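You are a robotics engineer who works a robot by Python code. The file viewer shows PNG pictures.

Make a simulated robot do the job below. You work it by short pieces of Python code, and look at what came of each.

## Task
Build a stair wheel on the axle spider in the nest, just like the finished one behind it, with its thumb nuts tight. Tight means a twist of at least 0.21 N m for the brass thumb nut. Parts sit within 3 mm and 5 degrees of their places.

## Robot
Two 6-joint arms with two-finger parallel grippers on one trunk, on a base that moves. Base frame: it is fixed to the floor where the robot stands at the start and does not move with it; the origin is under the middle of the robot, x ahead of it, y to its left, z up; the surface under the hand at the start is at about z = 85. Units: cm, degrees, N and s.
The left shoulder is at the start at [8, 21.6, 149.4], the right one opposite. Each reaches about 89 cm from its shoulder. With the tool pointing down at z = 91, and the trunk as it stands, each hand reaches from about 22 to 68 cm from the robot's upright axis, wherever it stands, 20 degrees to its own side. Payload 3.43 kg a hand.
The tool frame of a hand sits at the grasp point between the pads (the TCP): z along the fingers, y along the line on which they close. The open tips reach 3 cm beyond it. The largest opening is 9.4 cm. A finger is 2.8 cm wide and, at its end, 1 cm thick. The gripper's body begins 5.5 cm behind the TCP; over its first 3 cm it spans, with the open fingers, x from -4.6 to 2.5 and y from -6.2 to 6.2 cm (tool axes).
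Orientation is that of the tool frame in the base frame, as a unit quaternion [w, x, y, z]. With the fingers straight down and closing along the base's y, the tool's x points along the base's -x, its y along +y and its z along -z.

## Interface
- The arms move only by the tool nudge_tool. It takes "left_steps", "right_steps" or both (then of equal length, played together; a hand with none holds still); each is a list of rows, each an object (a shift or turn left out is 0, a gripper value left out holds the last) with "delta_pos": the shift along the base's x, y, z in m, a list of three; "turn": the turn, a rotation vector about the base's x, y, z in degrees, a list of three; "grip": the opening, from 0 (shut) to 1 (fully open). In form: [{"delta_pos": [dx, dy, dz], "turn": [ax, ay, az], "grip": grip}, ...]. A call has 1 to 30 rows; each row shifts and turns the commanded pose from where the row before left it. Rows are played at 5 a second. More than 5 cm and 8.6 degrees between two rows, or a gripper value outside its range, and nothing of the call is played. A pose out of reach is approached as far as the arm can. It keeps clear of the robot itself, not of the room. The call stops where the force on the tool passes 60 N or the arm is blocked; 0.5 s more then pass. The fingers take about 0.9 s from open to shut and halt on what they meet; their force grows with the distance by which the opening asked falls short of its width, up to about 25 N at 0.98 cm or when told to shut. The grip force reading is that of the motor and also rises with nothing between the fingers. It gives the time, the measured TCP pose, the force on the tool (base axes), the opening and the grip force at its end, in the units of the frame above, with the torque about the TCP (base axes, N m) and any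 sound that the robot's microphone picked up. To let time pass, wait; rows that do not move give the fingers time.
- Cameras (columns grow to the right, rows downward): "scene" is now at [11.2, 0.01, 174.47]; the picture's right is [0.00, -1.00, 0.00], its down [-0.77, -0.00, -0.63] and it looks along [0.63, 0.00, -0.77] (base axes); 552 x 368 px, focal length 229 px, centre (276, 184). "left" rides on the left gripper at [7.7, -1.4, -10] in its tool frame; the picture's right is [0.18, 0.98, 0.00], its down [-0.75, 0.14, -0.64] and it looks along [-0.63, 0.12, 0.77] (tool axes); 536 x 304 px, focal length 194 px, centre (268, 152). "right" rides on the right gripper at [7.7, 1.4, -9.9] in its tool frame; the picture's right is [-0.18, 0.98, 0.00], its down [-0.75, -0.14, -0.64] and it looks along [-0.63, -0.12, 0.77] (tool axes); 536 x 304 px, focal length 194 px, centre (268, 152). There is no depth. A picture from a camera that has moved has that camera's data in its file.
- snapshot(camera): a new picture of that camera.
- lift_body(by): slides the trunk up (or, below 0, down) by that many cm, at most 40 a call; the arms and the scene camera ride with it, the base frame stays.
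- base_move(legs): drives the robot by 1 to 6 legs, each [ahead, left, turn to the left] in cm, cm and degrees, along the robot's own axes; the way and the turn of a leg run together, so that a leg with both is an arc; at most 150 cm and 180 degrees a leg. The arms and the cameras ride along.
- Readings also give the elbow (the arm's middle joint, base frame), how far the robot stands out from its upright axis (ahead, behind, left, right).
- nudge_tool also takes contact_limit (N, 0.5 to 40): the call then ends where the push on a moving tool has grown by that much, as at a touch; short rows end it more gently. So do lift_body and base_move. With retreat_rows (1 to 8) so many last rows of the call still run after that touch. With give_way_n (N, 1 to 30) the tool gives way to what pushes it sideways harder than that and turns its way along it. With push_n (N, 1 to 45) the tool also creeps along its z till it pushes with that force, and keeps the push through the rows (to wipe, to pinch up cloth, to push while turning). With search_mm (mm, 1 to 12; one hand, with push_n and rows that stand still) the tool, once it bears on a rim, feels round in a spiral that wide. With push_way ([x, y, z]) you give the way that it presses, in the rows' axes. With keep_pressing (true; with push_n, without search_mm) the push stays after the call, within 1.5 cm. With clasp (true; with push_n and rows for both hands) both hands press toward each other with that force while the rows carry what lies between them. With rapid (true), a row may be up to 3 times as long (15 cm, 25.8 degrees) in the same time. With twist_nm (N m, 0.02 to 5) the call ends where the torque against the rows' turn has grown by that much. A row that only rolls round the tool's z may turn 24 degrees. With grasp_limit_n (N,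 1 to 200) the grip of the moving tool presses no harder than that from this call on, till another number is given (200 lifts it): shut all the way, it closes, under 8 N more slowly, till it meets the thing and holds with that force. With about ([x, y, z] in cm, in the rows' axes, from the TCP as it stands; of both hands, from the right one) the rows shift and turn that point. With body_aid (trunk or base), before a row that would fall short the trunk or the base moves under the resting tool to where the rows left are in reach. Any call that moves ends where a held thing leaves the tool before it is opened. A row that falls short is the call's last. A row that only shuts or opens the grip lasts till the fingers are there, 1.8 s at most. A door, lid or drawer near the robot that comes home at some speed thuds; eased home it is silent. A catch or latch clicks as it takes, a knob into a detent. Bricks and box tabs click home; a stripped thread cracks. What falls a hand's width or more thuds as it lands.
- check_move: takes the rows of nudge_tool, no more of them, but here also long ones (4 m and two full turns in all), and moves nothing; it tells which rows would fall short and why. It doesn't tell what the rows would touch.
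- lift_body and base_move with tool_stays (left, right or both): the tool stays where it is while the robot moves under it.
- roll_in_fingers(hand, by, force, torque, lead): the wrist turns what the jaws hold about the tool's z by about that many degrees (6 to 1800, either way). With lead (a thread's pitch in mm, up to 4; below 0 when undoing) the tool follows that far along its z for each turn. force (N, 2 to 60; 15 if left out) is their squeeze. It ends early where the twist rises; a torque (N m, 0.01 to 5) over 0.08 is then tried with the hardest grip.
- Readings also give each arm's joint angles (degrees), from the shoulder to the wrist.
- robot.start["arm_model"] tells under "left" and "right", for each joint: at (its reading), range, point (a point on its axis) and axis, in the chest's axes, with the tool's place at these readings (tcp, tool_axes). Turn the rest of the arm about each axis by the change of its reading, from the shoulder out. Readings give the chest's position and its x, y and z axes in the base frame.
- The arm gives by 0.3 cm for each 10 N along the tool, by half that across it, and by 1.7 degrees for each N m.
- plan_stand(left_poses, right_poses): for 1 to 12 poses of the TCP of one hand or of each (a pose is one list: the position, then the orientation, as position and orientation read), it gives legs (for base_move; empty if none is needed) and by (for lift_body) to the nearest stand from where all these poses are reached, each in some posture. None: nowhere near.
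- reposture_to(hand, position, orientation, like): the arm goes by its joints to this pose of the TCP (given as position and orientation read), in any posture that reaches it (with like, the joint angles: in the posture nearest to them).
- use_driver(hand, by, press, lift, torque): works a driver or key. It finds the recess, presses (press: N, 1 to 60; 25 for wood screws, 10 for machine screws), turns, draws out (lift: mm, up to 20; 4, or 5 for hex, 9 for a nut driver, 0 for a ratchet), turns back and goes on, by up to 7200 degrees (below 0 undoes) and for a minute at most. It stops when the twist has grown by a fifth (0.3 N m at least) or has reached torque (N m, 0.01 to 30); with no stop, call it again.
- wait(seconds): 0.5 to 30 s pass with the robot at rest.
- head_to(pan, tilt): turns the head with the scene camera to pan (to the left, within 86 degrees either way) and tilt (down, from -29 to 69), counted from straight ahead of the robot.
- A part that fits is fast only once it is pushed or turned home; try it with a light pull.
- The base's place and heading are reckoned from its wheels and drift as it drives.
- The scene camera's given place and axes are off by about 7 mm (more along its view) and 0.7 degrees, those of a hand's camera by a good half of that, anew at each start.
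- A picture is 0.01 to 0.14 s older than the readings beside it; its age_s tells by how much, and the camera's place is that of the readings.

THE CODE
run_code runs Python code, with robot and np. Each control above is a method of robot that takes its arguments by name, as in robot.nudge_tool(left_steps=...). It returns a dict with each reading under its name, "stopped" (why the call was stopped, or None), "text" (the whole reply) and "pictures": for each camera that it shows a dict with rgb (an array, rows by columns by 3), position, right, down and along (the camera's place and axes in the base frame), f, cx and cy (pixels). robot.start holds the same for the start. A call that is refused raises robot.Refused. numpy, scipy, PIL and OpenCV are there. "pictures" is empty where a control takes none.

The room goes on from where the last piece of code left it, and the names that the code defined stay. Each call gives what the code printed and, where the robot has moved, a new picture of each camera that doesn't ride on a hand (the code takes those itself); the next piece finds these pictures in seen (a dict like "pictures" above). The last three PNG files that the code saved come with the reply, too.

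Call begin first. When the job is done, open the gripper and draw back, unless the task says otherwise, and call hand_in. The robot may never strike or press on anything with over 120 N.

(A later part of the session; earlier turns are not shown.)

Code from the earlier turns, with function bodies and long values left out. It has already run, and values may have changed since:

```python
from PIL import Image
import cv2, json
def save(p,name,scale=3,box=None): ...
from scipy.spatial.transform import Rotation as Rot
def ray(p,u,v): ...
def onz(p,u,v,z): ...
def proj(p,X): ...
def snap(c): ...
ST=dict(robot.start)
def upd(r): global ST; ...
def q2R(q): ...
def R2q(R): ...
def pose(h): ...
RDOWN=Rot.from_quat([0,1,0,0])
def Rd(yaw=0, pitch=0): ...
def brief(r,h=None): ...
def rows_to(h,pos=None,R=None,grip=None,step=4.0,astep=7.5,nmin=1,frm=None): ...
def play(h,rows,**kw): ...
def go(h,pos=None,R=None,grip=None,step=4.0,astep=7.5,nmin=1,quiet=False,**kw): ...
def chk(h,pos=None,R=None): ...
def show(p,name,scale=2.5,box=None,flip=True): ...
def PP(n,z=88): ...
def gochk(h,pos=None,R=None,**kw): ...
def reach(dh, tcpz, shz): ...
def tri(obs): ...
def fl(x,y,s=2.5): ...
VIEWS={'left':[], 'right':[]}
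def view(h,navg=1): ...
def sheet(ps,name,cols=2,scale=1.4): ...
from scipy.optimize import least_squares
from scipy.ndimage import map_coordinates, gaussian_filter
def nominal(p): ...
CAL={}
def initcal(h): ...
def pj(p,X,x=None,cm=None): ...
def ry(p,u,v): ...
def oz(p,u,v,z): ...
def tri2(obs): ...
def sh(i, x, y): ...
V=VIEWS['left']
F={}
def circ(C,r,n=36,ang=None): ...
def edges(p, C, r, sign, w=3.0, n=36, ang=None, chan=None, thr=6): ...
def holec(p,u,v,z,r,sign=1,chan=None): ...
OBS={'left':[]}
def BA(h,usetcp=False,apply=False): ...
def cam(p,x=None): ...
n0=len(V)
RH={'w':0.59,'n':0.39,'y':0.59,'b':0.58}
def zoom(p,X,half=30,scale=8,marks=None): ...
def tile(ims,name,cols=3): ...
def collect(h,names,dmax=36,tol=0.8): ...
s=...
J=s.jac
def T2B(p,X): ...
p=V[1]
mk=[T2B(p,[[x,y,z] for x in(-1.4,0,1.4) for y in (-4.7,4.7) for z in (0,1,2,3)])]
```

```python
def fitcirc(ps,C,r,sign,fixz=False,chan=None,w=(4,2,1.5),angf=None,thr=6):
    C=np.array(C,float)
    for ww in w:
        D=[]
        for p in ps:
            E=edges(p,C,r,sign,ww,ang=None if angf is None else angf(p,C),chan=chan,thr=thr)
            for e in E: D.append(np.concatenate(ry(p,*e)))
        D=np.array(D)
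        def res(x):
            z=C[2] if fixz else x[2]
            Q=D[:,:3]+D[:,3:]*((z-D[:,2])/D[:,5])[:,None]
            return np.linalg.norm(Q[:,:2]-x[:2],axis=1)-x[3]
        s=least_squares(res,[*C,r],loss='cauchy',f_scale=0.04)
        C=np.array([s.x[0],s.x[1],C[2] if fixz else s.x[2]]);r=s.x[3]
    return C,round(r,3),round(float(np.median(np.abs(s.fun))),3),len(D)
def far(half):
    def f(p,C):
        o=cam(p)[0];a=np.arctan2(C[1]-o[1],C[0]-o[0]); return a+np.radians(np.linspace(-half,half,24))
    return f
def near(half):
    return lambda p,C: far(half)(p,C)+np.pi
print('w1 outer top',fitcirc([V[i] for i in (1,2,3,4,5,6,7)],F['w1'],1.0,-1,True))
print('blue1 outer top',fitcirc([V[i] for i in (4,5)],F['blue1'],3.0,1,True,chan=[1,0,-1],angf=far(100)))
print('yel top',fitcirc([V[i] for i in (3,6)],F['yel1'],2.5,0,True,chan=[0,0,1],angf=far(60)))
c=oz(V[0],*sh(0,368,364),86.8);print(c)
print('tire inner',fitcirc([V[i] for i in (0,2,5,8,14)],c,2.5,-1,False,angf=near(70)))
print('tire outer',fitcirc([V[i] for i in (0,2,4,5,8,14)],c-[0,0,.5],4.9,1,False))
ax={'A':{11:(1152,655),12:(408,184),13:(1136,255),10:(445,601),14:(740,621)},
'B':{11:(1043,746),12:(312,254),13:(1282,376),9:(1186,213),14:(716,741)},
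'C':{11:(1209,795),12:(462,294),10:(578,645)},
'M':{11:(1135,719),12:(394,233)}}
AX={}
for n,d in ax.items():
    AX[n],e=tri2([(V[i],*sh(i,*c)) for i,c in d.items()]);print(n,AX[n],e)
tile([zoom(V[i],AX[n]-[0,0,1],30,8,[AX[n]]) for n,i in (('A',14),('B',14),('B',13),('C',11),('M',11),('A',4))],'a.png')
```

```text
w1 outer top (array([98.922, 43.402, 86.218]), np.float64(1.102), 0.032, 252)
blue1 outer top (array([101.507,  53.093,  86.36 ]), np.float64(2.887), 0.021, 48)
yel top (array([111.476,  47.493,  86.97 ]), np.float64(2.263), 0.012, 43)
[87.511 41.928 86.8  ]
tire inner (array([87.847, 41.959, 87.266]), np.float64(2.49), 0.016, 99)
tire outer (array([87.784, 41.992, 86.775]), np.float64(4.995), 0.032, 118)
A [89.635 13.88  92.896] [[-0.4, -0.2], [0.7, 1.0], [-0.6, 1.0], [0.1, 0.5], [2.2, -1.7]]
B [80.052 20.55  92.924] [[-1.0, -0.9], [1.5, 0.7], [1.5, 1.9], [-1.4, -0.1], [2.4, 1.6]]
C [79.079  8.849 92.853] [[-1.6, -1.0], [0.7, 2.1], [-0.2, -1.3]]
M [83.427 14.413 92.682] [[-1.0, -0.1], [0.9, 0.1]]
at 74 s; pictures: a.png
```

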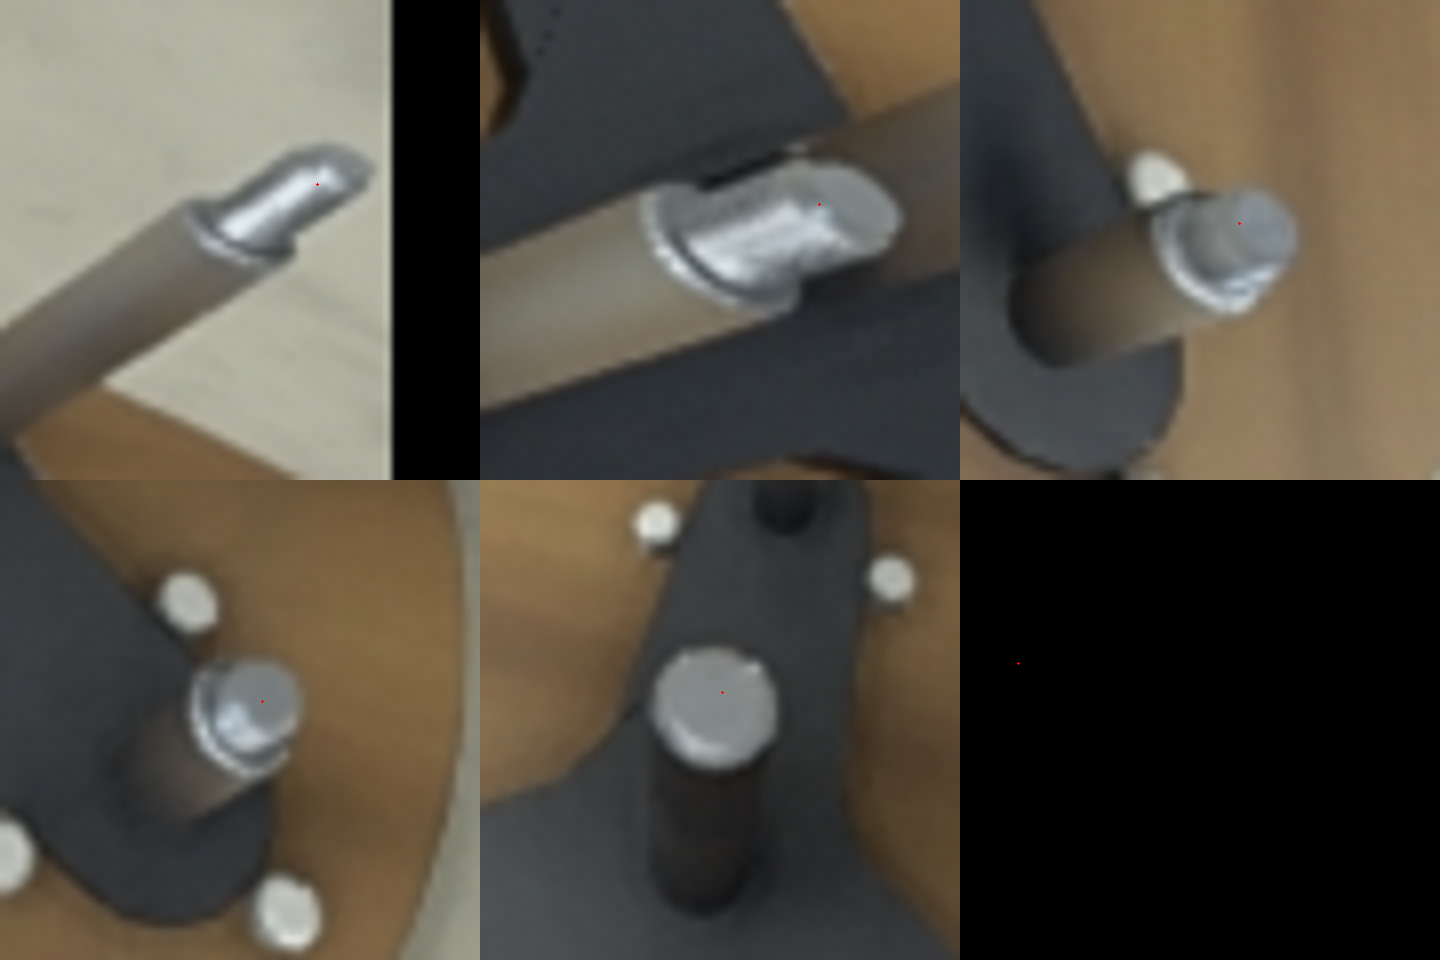

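```python
go('left',[76,42,100],Rd(0,0))
W=VIEWS['right']
for pos,yaw,pit in [([86,-14,101],0,0),([91,-12,94],0,0),([91,-14,93],60,0),([90,-15,94],120,0),([88,-16,101],140,0),([90,-18,96],-40,0),([91,-20,93],-100,0),([88,-24,101],-100,0),([91,-29,93],-20,25),([90,-8,93],10,25)]:
    if yaw==-40: go('right',[90,-18,98],Rd(50,0),quiet=True)
    if gochk('right',pos,Rd(yaw,pit),quiet=True) is not None:
        W.append(view('right',2)); print('   ',W[-1]['tp'])
sheet(W[:4],'a.png');sheet(W[4:8],'b.png');sheet(W[8:],'c.png')
```

```text
left p [75.7, 41.97, 100.08] z [ 0.006 -0.002 -1.   ] yaw 0.1 F [-0.1, 0.3, 0.5] T [-0.02, 0.01, 0.0] gap 9.4 gf 0.0
    [ 85.95 -13.65 100.89]
    [ 91.1  -12.16  94.02]
    [ 90.94 -14.19  93.06]
    [ 90.04 -14.89  93.96]
    [ 87.98 -16.04 100.88]
    [ 90.13 -17.86  95.77]
    [ 90.94 -20.1   93.  ]
    [ 88.02 -23.73 100.98]
    [ 91.13 -29.21  93.08]
    [89.77 -8.01 93.04]
at 101 s; pictures: scene, a.png, b.png, c.png
```

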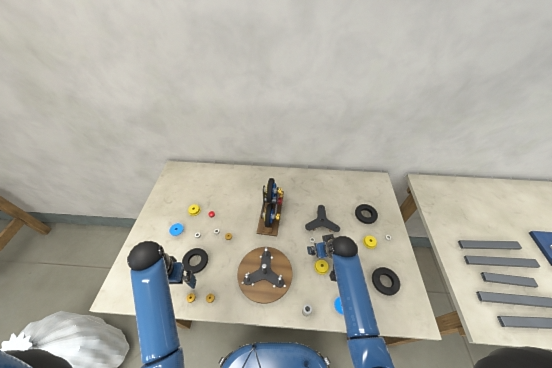

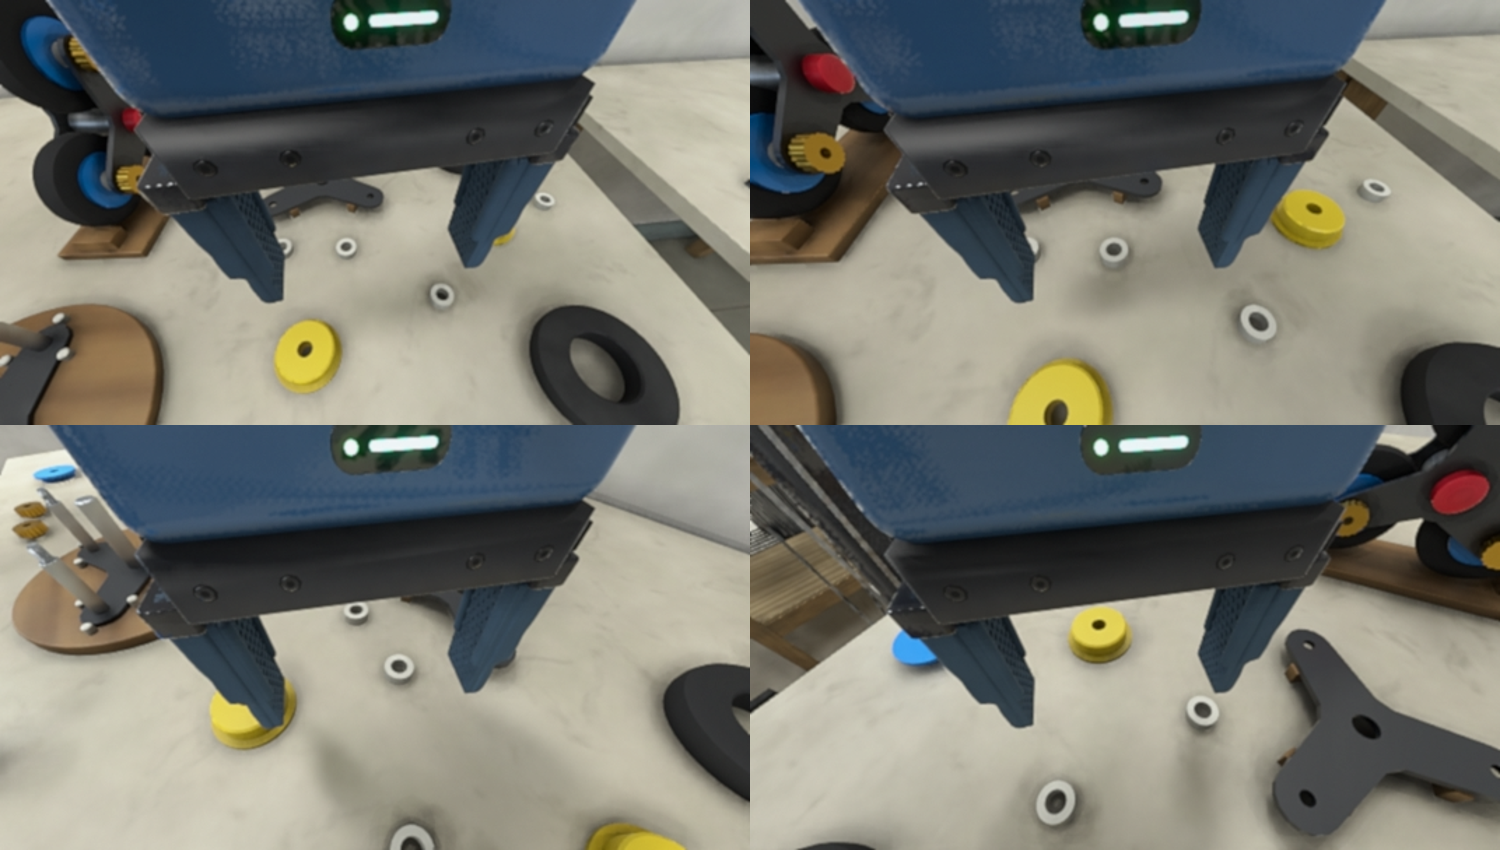

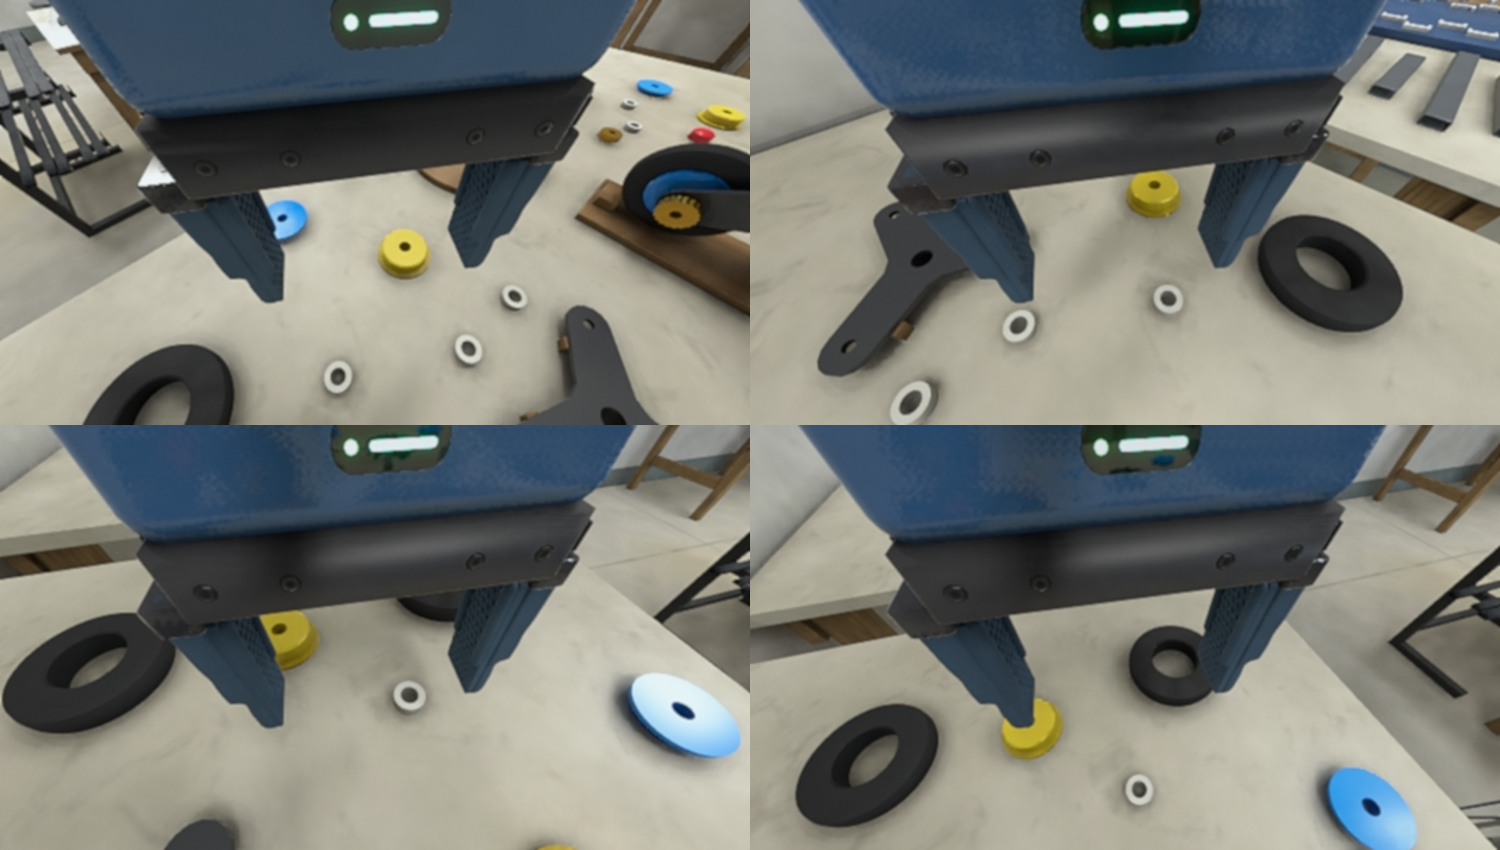

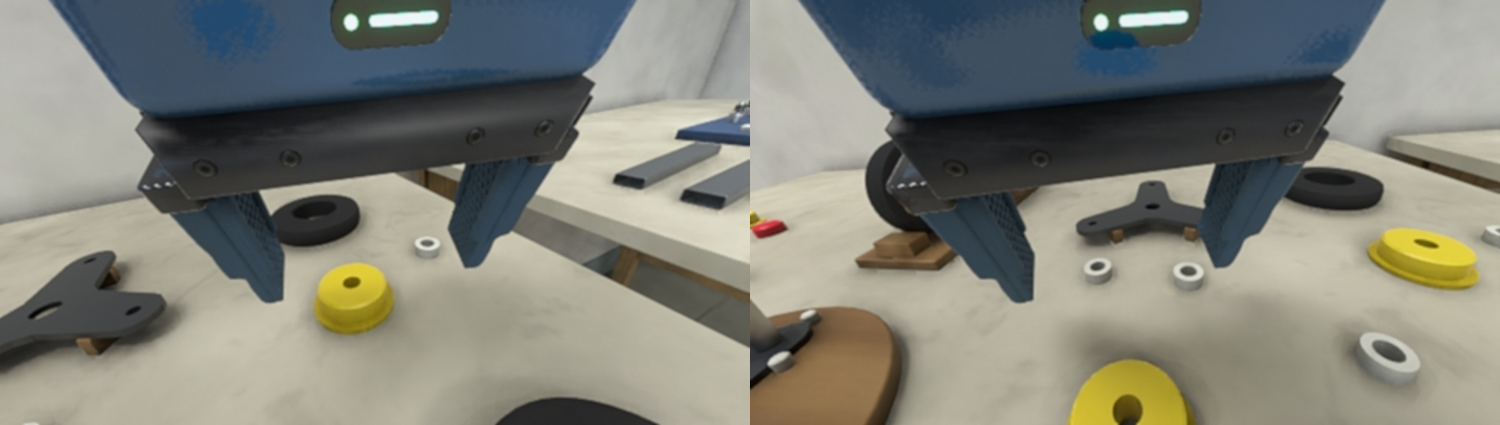

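```python
initcal('right')
clkR={'w3':{2:(356,610),3:(1202,710),4:(514,296),5:(912,402),9:(1097,266)},
'w4':{0:(346,246),1:(1114,249),2:(399,666),3:(1055,802),4:(468,349),5:(1019,325),9:(1188,270)},
'w5':{0:(442,295),1:(1258,322),4:(338,376),5:(1168,298),6:(409,695),7:(1139,789),9:(1388,352)},
'w6':{0:(545,199),1:(1376,188),8:(427,243)},
'yel2':{0:(305,349),3:(1098,624),4:(404,246)},
'yel3':{1:(1313,208),5:(1154,185),6:(279,629),8:(351,282),9:(1427,244)},
'blue2':{4:(282,218),6:(683,710),7:(1371,806)}}
OBS['right']=[]
for n,d in clkR.items():
    F[n],e=tri2([(W[i],*sh(i,*c)) for i,c in d.items()])
    for i,c in d.items(): OBS['right'].append((n,W[i],np.array(sh(i,*c))))
s=BA('right',True,True)
RH0=dict(RH)
for k in range(2):
    collect('right',list(clkR),dmax=38)
    s=BA('right',True,True)
J=s.jac; print('sd',np.sqrt(np.diag(np.linalg.inv(J.T@J)))[:8]*0.4)
p=W[1]
mk=[T2B(p,[[x,y,z] for x in(-1.4,0,1.4) for y in (-4.7,4.7) for z in (0,1,2,3)])]
tile([zoom(p,T2B(p,[0,4.7,1]),45,7,mk),zoom(p,T2B(p,[0,-4.7,1]),45,7,mk)],'a.png',2)
def cyl(C,r,h): return np.vstack([circ(C,r,24),circ(np.array(C)-[0,0,h],r,24)])
tile([zoom(p,F[n],20,12,[cyl(F[n],1.1,1.0)]) for n,p in (('w1',V[7]),('w2',V[15]),('w3',W[9]),('w4',W[9]),('w5',W[9]),('w6',W[8]))],'b.png')
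```

```text
usetcp True x [-0.219 -0.413 -0.272 -0.263  0.493  0.458 -0.007  0.   ] rms 16.51061651573347
blue2 [ 71.246 -13.145  86.068]
w3 [96.407 -5.36  86.15 ]
w4 [ 95.141 -12.324  86.119]
w5 [ 87.909 -20.678  86.093]
w6 [ 97.47  -37.815  85.912]
yel2 [85.29  -7.791 87.125]
yel3 [ 95.523 -29.452  86.88 ]
{'w3': 4, 'w4': 7, 'w5': 8, 'w6': 2, 'yel2': 3, 'yel3': 5, 'blue2': 3}
usetcp True x [-0.171 -0.274 -0.172 -0.393  0.26   0.42  -0.003  0.   ] rms 0.44856735306125245
blue2 [ 71.329 -13.096  86.   ]
w3 [96.446 -5.331 86.116]
w4 [ 95.104 -12.261  86.088]
w5 [ 87.935 -20.65   86.046]
w6 [ 97.397 -37.674  86.006]
yel2 [85.327 -7.769 86.963]
yel3 [ 95.541 -29.438  86.802]
{'w3': 4, 'w4': 7, 'w5': 8, 'w6': 2, 'yel2': 3, 'yel3': 5, 'blue2': 3}
usetcp True x [-0.171 -0.274 -0.172 -0.393  0.26   0.42  -0.003 -0.   ] rms 0.4484959399035648
blue2 [ 71.329 -13.096  86.   ]
w3 [96.446 -5.331 86.116]
w4 [ 95.104 -12.261  86.088]
w5 [ 87.935 -20.65   86.046]
w6 [ 97.396 -37.673  86.006]
yel2 [85.327 -7.769 86.963]
yel3 [ 95.541 -29.438  86.802]
sd [0.062 0.05  0.081 0.138 0.129 0.102 0.003 0.4  ]
at 101 s; pictures: a.png, b.png
```

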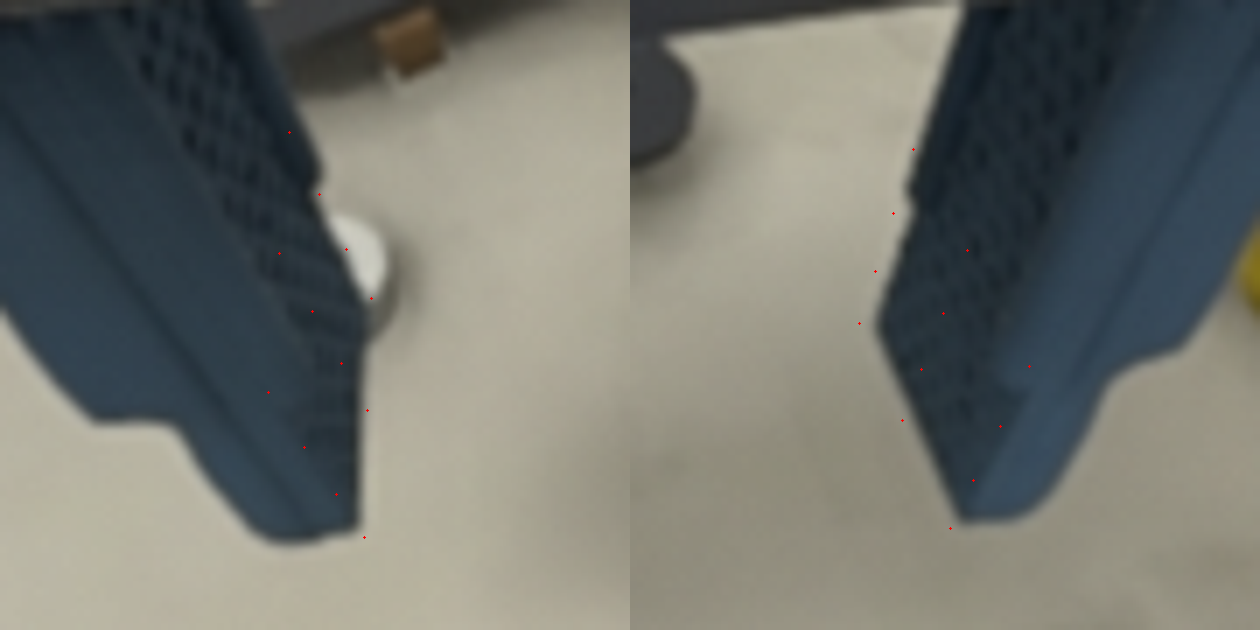

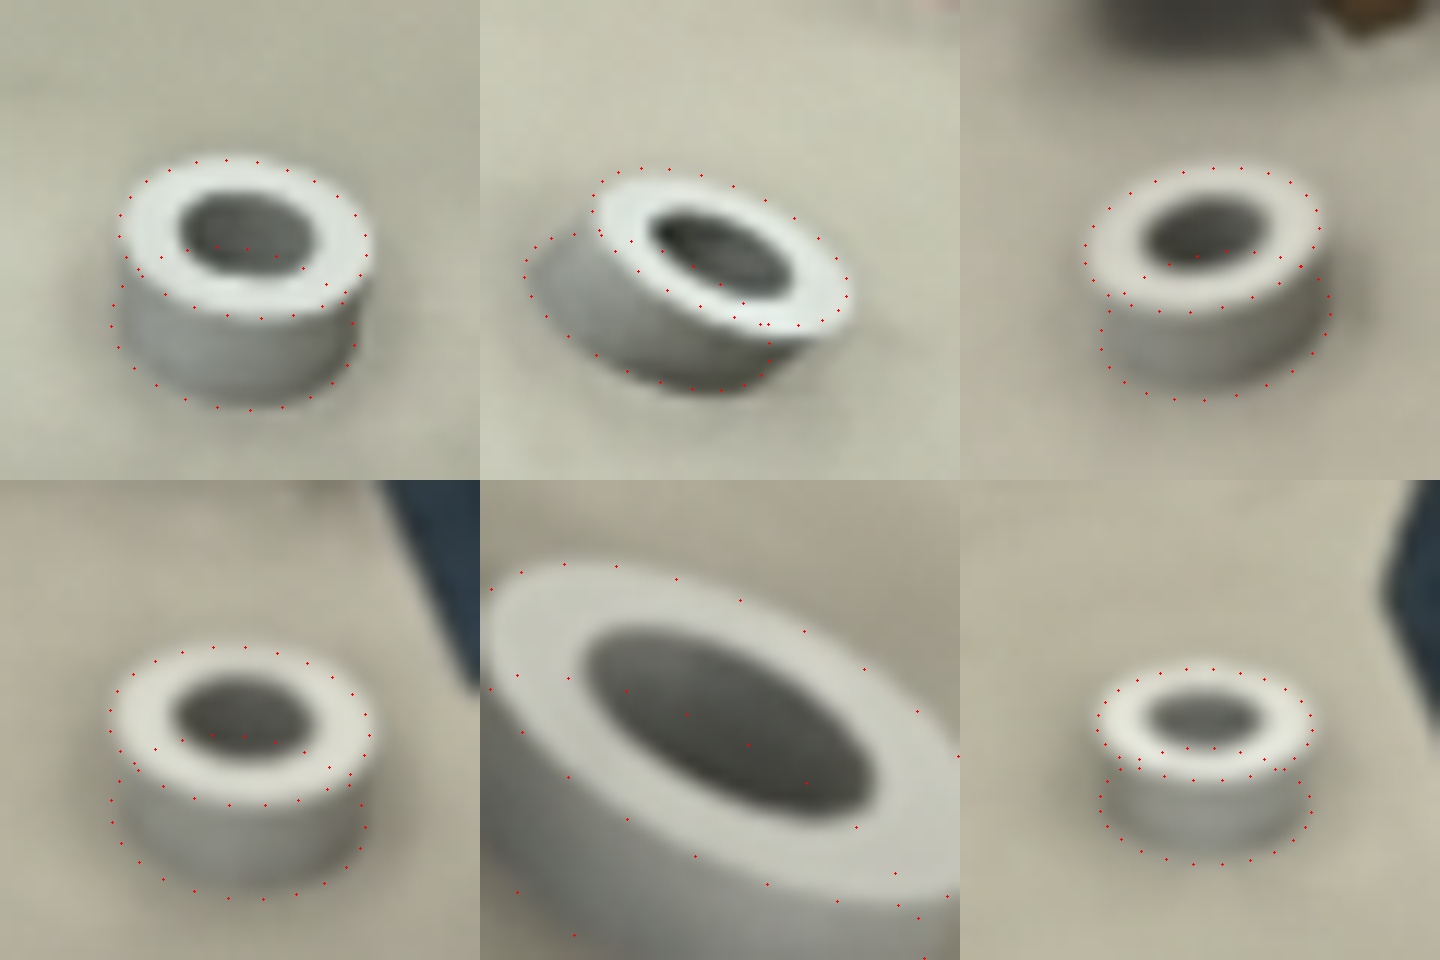

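```python
def settle(t=0.5): return upd(robot.wait(seconds=t))
def fine(h,pos,R,tol=0.04,atol=0.25,n=4,verbose=False,**kw):
    for k in range(n+1):
        settle()
        p,Rr_=pose(h); e=np.array(pos)-p; a=np.degrees((R*Rr_.inv()).magnitude())
        if verbose: print('  err',e,round(a,2))
        if (np.linalg.norm(e[:2])<tol and abs(e[2])<2*tol and a<atol) or k==n: break
        r=play(h,rows_to(h,pos,R,nmin=2),**kw)
        if r.get('stopped'): print('STOP',r['stopped']); break
    return e
go('right',[86,-14,100],Rd(0,0))
n1=len(V)
go('left',[80,30,99],Rd(0,0))
e=fine('left',[80,20.5,97.5],Rd(0,0),verbose=True)
V.append(view('left',2))
for pos,yaw in [([80,20.5,97.5],-90),([79,9,97.5],-90),([79,9,97.5],0),([79,9,97.5],70),([83,14.4,97.5],70),([88,14,97.5],0),([87,14,97.5],-60),([84,14.4,97.5],0)]:
    if gochk('left',pos,Rd(yaw,0),quiet=True) is not None:
        V.append(view('left',2)); print('   ',V[-1]['tp'])
print(n1,len(V))
sheet(V[n1:n1+4],'a.png');sheet(V[n1+4:],'b.png')
```

```text
right p [85.94, -14.03, 99.92] z [-0.002  0.006 -1.   ] yaw 0.2 F [-0.3, -0.1, -0.5] T [0.02, -0.04, 0.03] gap 9.42 gf 0.0
left p [80.08, 29.82, 98.95] z [-0.006  0.004 -1.   ] yaw 0.2 F [-0.4, 0.6, 0.0] T [-0.01, 0.02, -0.03] gap 9.4 gf 0.0
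  err [-0.1  -9.32 -1.42] 0.47
  err [-0.26 -0.05 -0.02] 0.28
  err [-0.01  0.01 -0.06] 0.47
  err [ 0.08  0.04 -0.11] 0.5
  err [-0.03 -0.08  0.01] 0.26
    [80.01 20.41 97.38]
    [79.09  8.86 97.87]
    [78.83  9.1  97.12]
    [79.01  9.11 97.41]
    [82.87 14.2  97.85]
    [88.13 14.31 97.45]
    [87.   13.83 97.37]
    [84.13 14.44 97.46]
16 25
at 131 s; pictures: scene, a.png, b.png
```

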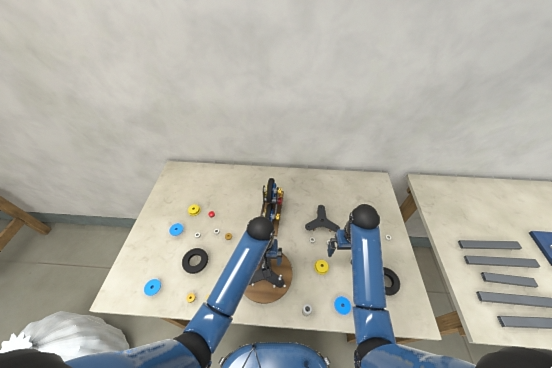

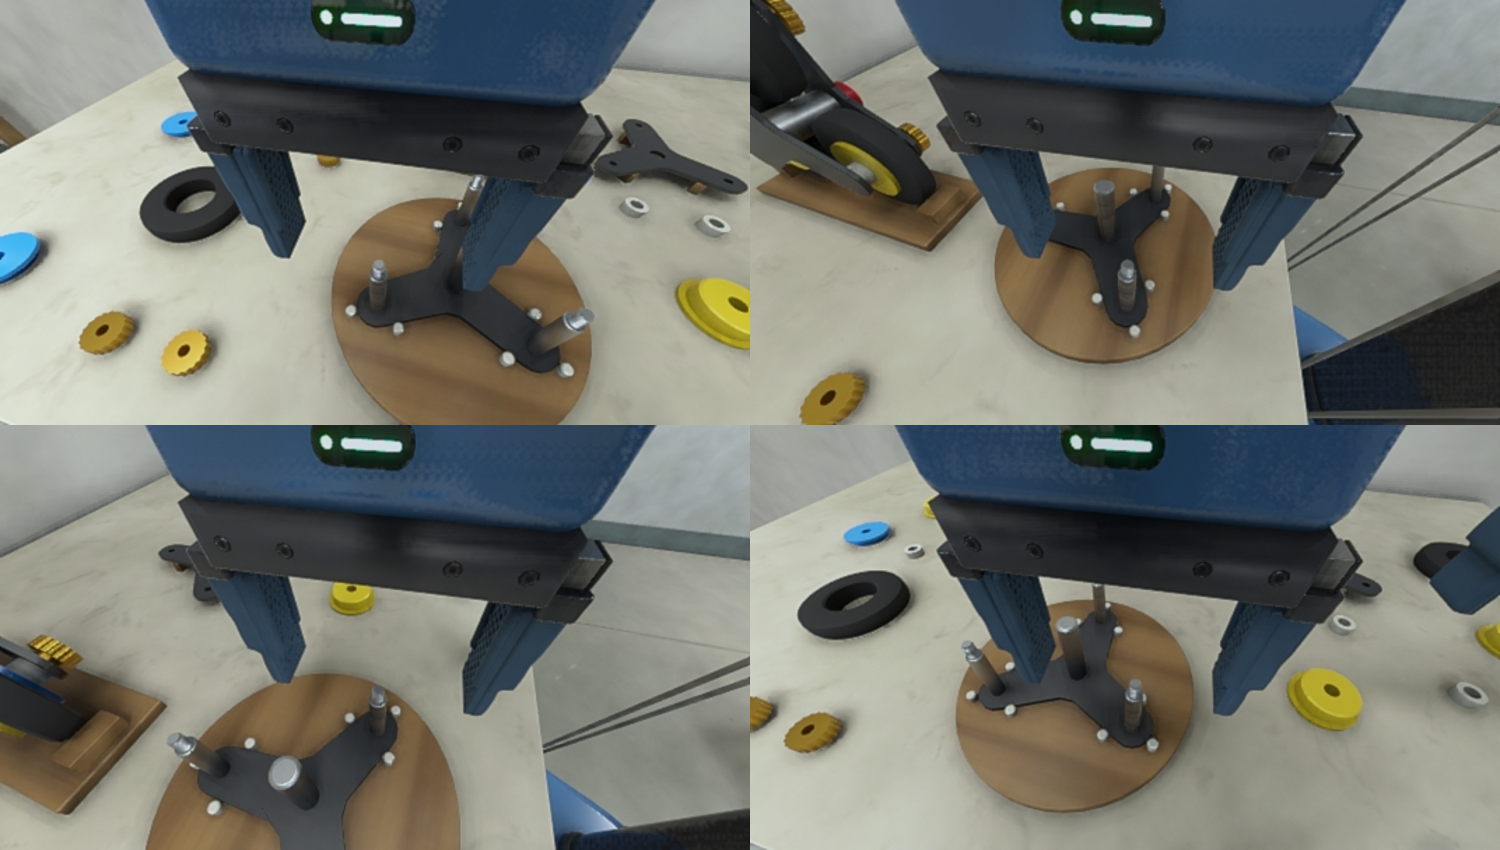

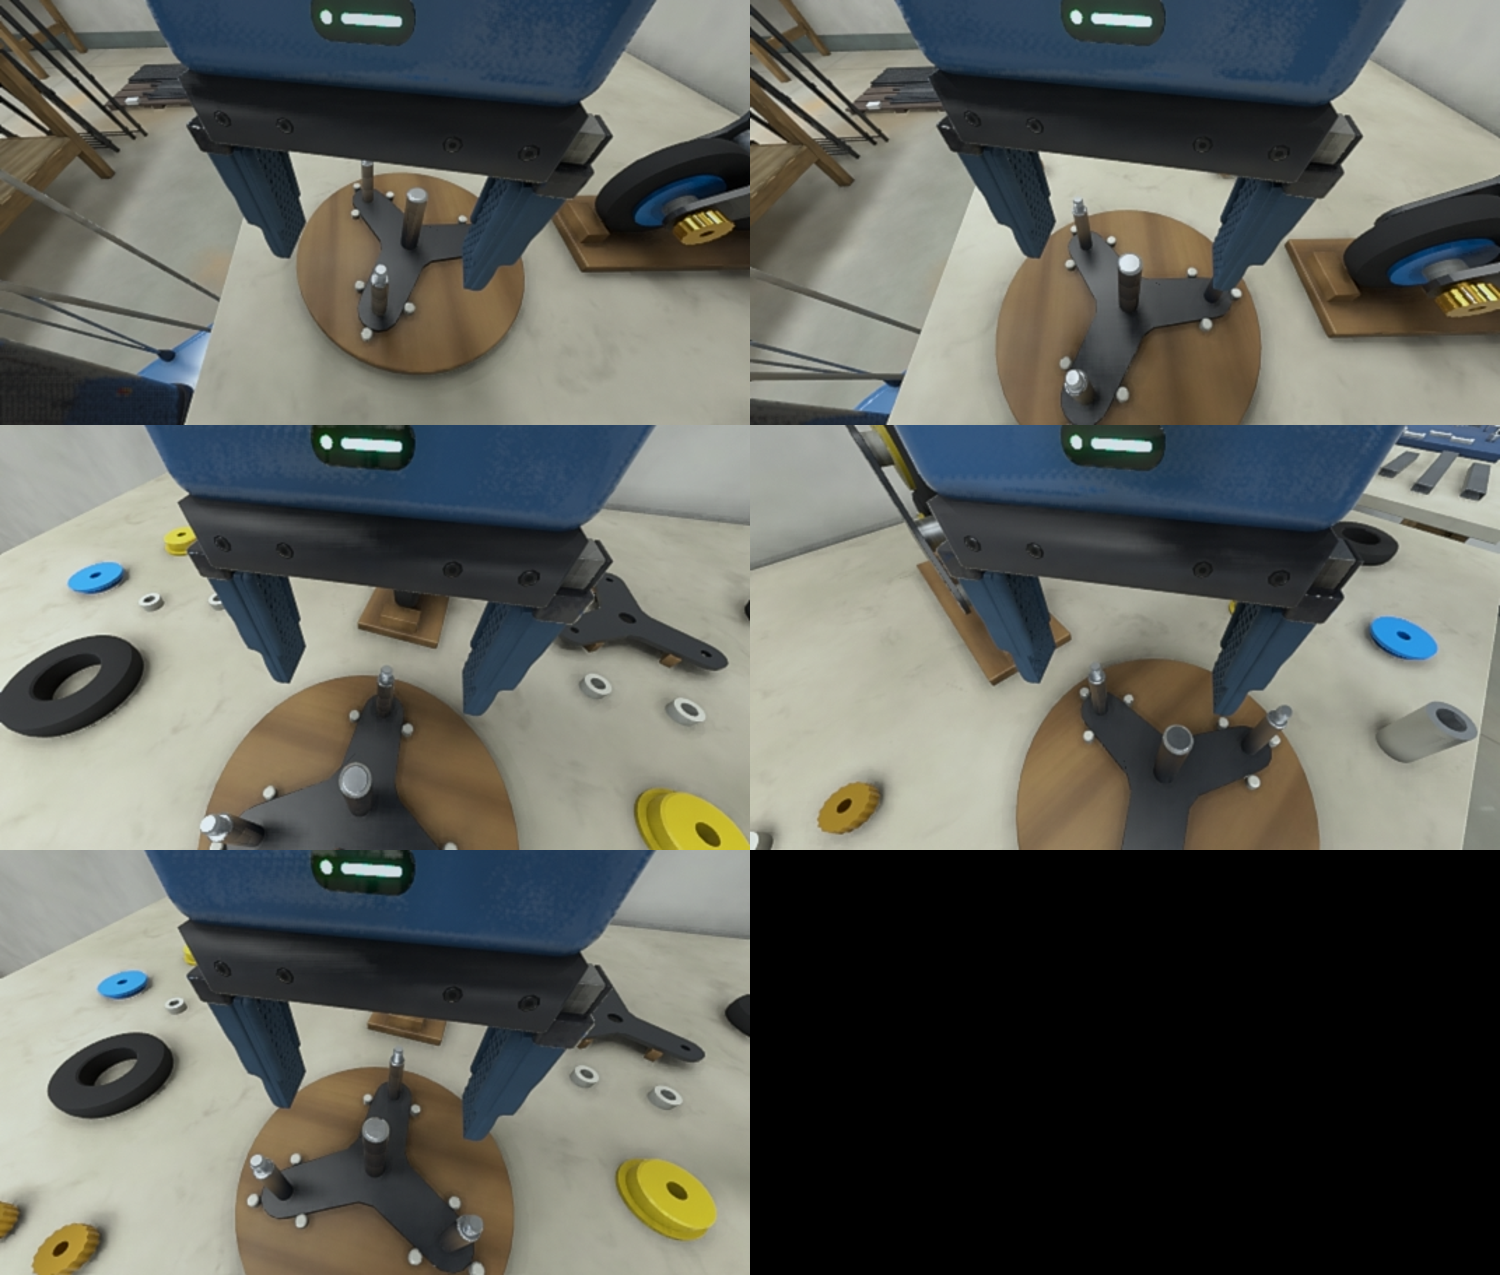

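```python
def edge_pts(p,U,N,w=2.5,thr=5):
    img=p['rgb'].astype(float); s=np.arange(-w-1,w+1.01,0.25); out=[]
    for u,nn in zip(U,N):
        q=u+s[:,None]*nn
        if q.min()<1 or q[:,0].max()>534 or q[:,1].max()>302: out.append(None); continue
        pr=np.stack([map_coordinates(img[...,c],[q[:,1]-.5,q[:,0]-.5],order=1) for c in range(3)],1)
        d=np.linalg.norm(pr[8:]-pr[:-8],axis=1)/2; k=d.argmax()
        if d[k]<thr or k in(0,len(d)-1): out.append(None); continue
        lo=hi=k
        while lo>0 and d[lo-1]>.7*d[k]: lo-=1
        while hi<len(d)-1 and d[hi+1]>.7*d[k]: hi+=1
        ww=d[lo:hi+1]-.7*d[k]; out.append(u+nn*(s[4:-4][lo:hi+1]@ww/ww.sum()))
    return out
def gmask(h):
    A=np.stack([p['rgb'].astype(float) for p in VIEWS[h] if p['gap']>9.3])
    m=np.median(A,0); blue=(m[...,2]-m[...,0]>12); dark=m.mean(2)<85
    M=((blue|dark)&(np.arange(304)[:,None]>85)).astype(np.uint8)
    return cv2.dilate(cv2.morphologyEx(M,cv2.MORPH_OPEN,np.ones((3,3))),np.ones((7,7)))>0
GM={h:gmask(h) for h in VIEWS}
def vis(p,u):
    return 2<u[0]<533 and 2<u[1]<301 and not GM[p['hand']][int(u[1]),int(u[0])]
def fitaxle(ps,X,rt=0.38,rs=0.56,zs=(88.6,91.3),verbose=False):
    X=np.array(X,float)
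    for w in (3,2,1.5):
        D=[];S=[]
        for ip,p in enumerate(ps):
            cm=cam(p);o=cm[0]
            if (X-o)@cm[1][:,2]<6 or np.linalg.norm(X-o)>26: continue
            a0=np.arctan2(X[1]-o[1],X[0]-o[0]); a=a0+np.radians(np.linspace(-80,80,9))
            U=pj(p,circ(X,rt,ang=a),cm=cm);T=pj(p,circ(X,rt,ang=a+.01),cm=cm)-U;N=np.stack([T[:,1],-T[:,0]],1);N/=np.linalg.norm(N,axis=1)[:,None]
            for e,u in zip(edge_pts(p,U,N,w),U):
                if e is not None and vis(p,u): D.append(np.r_[ry(p,*e)[0],ry(p,*e)[1],ip])
            dh=np.hypot(*(X-o)[:2])
            if dh<4: continue
            for sg in(1,-1):
                aa=a0+sg*(np.pi/2+np.arcsin(rs/dh)); Pz=np.array([[X[0]+rs*np.cos(aa),X[1]+rs*np.sin(aa),z] for z in np.linspace(*zs,7)])
                U=pj(p,Pz,cm=cm);t=U[-1]-U[0];N=np.tile(np.array([t[1],-t[0]])/np.linalg.norm(t),(7,1))
                for e,u in zip(edge_pts(p,U,N,w),U):
                    if e is not None and vis(p,u): S.append(np.r_[ry(p,*e)[0],ry(p,*e)[1],sg,ip])
        D=np.array(D);S=np.array(S)
        def res(x):
            Q=D[:,:3]+D[:,3:6]*((x[2]-D[:,2])/D[:,5])[:,None]
            r1=np.linalg.norm(Q[:,:2]-x[:2],axis=1)-x[3]
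            d=S[:,3:5]/np.linalg.norm(S[:,3:5],axis=1)[:,None]; v=x[:2]-S[:,:2]
            r2=-(d[:,0]*v[:,1]-d[:,1]*v[:,0])*S[:,6]-x[4]
            return np.r_[r1,r2]
        s=least_squares(res,[*X,rt,rs],loss='cauchy',f_scale=0.05); X=s.x[:3];rt,rs=s.x[3:]
    print(X,'rt %.3f rs %.3f'%(rt,rs),'med',np.median(abs(s.fun)).round(3),len(D),len(S))
    return X
for n in 'ABC': AX[n]=fitaxle(V[8:],AX[n]+[0,0,0.1])
AX['M']=fitaxle(V[8:],[83.0,14.45,93],0.75,0.75)
print('mean',(AX['A']+AX['B']+AX['C'])/3,[np.linalg.norm((AX[a]-AX[b])[:2]).round(3) for a,b in('AB','BC','CA','AM','BM','CM')])
def axm(X,zs=91.75,zb=86.9,rt=.38,rs=.56): return np.vstack([circ(X,rt,12),circ([X[0],X[1],zs],rs,16),circ([X[0],X[1],zb],rs,16)])
tile([zoom(V[i],AX[n]-[0,0,2.5],30,8,[axm(AX[n])]) for n,i in (('B',16),('B',17),('C',19),('C',20),('A',22),('A',23))],'a.png')
```

```text
[89.692 13.867 93.172] rt 0.336 rs 0.574 med 0.056 45 86
[80.07  20.48  93.148] rt 0.314 rs 0.608 med 0.032 79 138
[79.156  8.702 93.142] rt 0.322 rs 0.562 med 0.037 63 89
[82.965 14.276 93.353] rt 0.758 rs 0.790 med 0.027 77 92
mean [82.973 14.35  93.154] [np.float64(11.676), np.float64(11.813), np.float64(11.734), np.float64(6.74), np.float64(6.846), np.float64(6.751)]
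at 131 s; pictures: a.png
```

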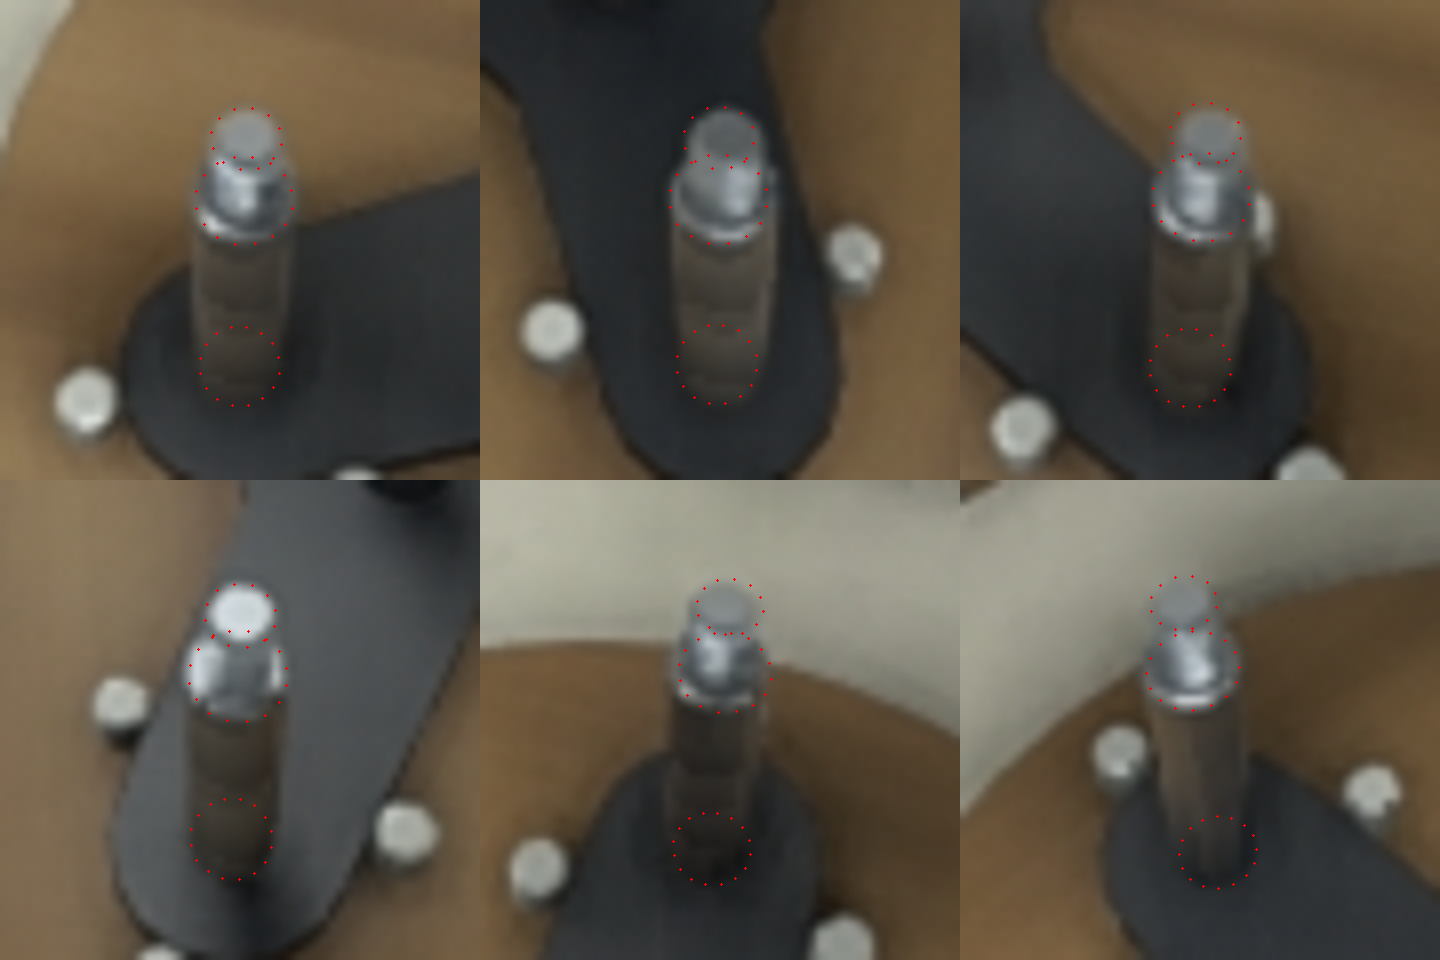

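```python
def regular(AX):
    def mod(x): return np.array([[x[0]+x[3]*np.cos(x[2]+k*2*np.pi/3),x[1]+x[3]*np.sin(x[2]+k*2*np.pi/3)] for k in range(3)]+[x[:2]])
    s=least_squares(lambda x:(mod(x)-np.array([AX[n][:2] for n in 'ABCM'])).ravel(),[83,14.3,0,6.8])
    print(s.x[:2],np.degrees(s.x[2]),s.x[3],s.fun)
    return {n:q for n,q in zip('ABCM',mod(s.x))}
AXY={'left':regular(AX)}; print(AXY)
def G(gap): return float(np.clip(gap/9.4,0,1))
go('left',[86,30,100],Rd(0),quiet=True)
go('left',[F['w1'][0],F['w1'][1],92],Rd(0),grip=G(4.5),quiet=True)
e=fine('left',[F['w1'][0],F['w1'][1],90],Rd(0),tol=0.08,atol=0.6,n=2);print(e)
p=view('left');print(holec(p,*pj(p,F['w1']),F['w1'][2],0.59))
r=play('left',[{'delta_pos':[0,0,-0.001]}]*24,contact_limit=4);print(r['text'])
p2=view('left');brief(ST,'left')
sheet([p,p2],'a.png')
```

```text
[82.971 14.331] -4.274930322173523 6.778535732848748 [ 0.038 -0.041 -0.041 -0.042 -0.002  0.027  0.005  0.055]
{'left': {'A': array([89.73 , 13.826]), 'B': array([80.029, 20.438]), 'C': array([79.153,  8.73 ]), 'M': array([82.971, 14.331])}}
[-0.28   0.182 -0.2  ]
(array([98.915, 43.366, 86.218]), np.float64(0.6221358873698943), np.float64(0.006290165292765288), 36)
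clock: 142.3
left_position: [99.12, 43.08, 88.09]
left_orientation: [-0.001, 0.0, 1.0, 0.002]
left_wrist_force: [0.0, 0.3, 0.5]
left_torque: [-0.01, -0.05, 0.01]
left_finger_gap: 4.51
left_gripper_force: 0.1
left_joint angles: [12.5, 29.6, 0.0, 44.6, -0.1, -74.2, -12.4]
left_elbow: [70.29, 37.03, 120.63]
right_position: [85.95, -14.01, 99.93]
right_orientation: [-0.001, -0.002, 1.0, 0.002]
right_wrist_force: [-0.2, -0.2, 0.4]
right_torque: [0.01, 0.02, 0.02]
right_finger_gap: 9.42
right_gripper_force: 0.0
right_joint angles: [4.8, 2.3, 0.0, 105.3, 0.2, -107.8, -5.1]
right_elbow: [54.79, -11.12, 114.61]
left joints allow a turn about the tool's z of: [160.0, -180.0]
trunk travel left (down, up): [-83.5, 0.5]
robot x, y, heading: [41.9, 10.61, 0.0]
stands out: [62.1, 40.8, 37.3, 34.7]
chest position: [41.62, 10.7, 150.21]
chest axes: [[1.0, -0.0025, -0.0002], [0.0025, 1.0, 0.0], [0.0002, 0.0, 1.0]]
head pan, tilt: [0.0, 50.1]
left p [99.12, 43.08, 88.08] z [ 0.  0. -1.] yaw -0.2 F [1.4, 0.1, 2.5] T [-0.04, -0.05, 0.02] gap 4.51 gf 0.1
at 143 s; pictures: scene, a.png
```

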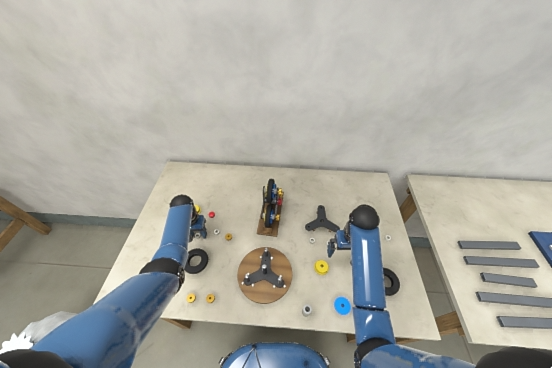

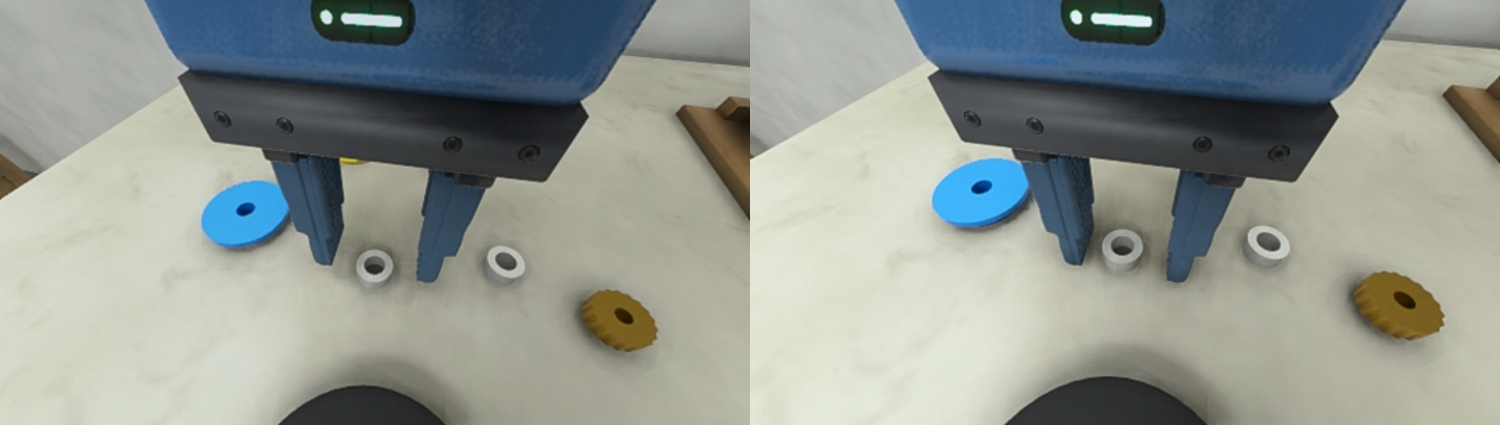

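```python
def d(h,dx=0,dy=0,dz=0,n=1,turn=(0,0,0),grip=None,**kw):
    row={'delta_pos':[dx/100/n,dy/100/n,dz/100/n],'turn':[float(t)/n for t in turn]}
    if grip is not None: row['grip']=grip
    return play(h,[row]*n,**kw)
def pp(h): 
    p,R=pose(h); return np.r_[p,np.degrees((R*RDOWN.inv()).as_rotvec())]
d('left',dz=2,n=2);print('up',pp('left'),ST['clock'])
for k in range(3): settle(0.7);print('   w',pp('left'),ST['clock'])
for dx,dy in [(-.1,0),(-.1,0),(-.1,0),(0,.1),(0,.1),(0,.1),(.1,0),(.1,0),(0,-.1),(0,-.1),(0,0),(0,0)]:
    d('left',dx,dy,n=2);a=pp('left');settle(0.7);print(dx,dy,a,pp('left'),ST['left_joint angles'],ST['chest position'])
```

```text
up [99.09  43.17  89.73   0.115  0.229 -0.229] 143.6
   w [99.14  43.19  89.72   0.115  0.229 -0.229] 144.3
   w [99.27  43.08  89.82   0.115  0.229 -0.229] 145.0
   w [99.27  43.08  89.81   0.115  0.229 -0.229] 145.7
-0.1 0 [98.98  43.31  89.74   0.115  0.229 -0.229] [98.98  43.31  89.74   0.115  0.229 -0.229] [12.6, 27.8, 0.0, 50.9, -0.1, -78.9, -12.6] [41.61, 10.71, 150.2]
-0.1 0 [98.92  43.23  89.75   0.115  0.229 -0.229] [98.9   43.23  89.72   0.115  0.229 -0.229] [12.6, 27.6, 0.0, 51.5, -0.1, -79.2, -12.6] [41.62, 10.71, 150.2]
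-0.1 0 [98.92  43.21  89.64   0.115  0.229 -0.229] [98.78  43.1   89.79   0.115  0.229 -0.229] [12.6, 27.2, 0.0, 52.2, -0.1, -79.5, -12.6] [41.61, 10.7, 150.2]
0 0.1 [98.87  43.29  89.91   0.115  0.229 -0.229] [98.87  43.27  89.91   0.115  0.229 -0.229] [12.7, 27.0, 0.0, 52.5, -0.1, -79.6, -12.7] [41.61, 10.71, 150.2]
0 0.1 [98.75  43.42  89.91   0.115  0.229 -0.229] [98.76  43.41  89.91   0.115  0.229 -0.229] [12.8, 27.1, 0.0, 52.4, -0.1, -79.6, -12.8] [41.61, 10.71, 150.2]
0 0.1 [98.94  43.55  89.85   0.115  0.229 -0.229] [98.93  43.54  89.84   0.115  0.229 -0.229] [12.8, 27.4, 0.0, 51.8, -0.1, -79.4, -12.8] [41.61, 10.71, 150.2]
0.1 0 [99.15  43.47  89.87   0.115  0.229 -0.229] [99.16  43.46  89.87   0.115  0.229 -0.229] [12.8, 27.6, 0.0, 51.6, -0.1, -79.3, -12.8] [41.62, 10.71, 150.2]
0.1 0 [99.34  43.45  89.86   0.115  0.115 -0.229] [99.32  43.44  89.85   0.115  0.229 -0.229] [12.9, 28.2, 0.0, 50.4, -0.1, -78.7, -12.9] [41.62, 10.71, 150.2]
0 -0.1 [99.15  43.41  89.85   0.115  0.229 -0.229] [99.14  43.42  89.84   0.115  0.229 -0.229] [12.8, 27.9, 0.0, 50.8, -0.1, -78.9, -12.8] [41.61, 10.71, 150.2]
0 -0.1 [99.    43.36  89.93   0.115  0.229 -0.229] [98.98  43.36  89.9    0.115  0.229 -0.229] [12.6, 27.6, 0.0, 51.4, -0.1, -79.2, -12.6] [41.62, 10.71, 150.2]
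0 0 [98.98  43.37  89.9    0.115  0.229 -0.229] [98.98  43.37  89.9    0.115  0.229 -0.229] [12.6, 27.6, 0.0, 51.4, -0.1, -79.2, -12.6] [41.62, 10.71, 150.2]
0 0 [98.98  43.37  89.91   0.115  0.229 -0.229] [98.98  43.37  89.9    0.115  0.229 -0.229] [12.6, 27.6, 0.0, 51.4, -0.1, -79.2, -12.6] [41.62, 10.71, 150.2]
at 162 s; pictures: scene
```

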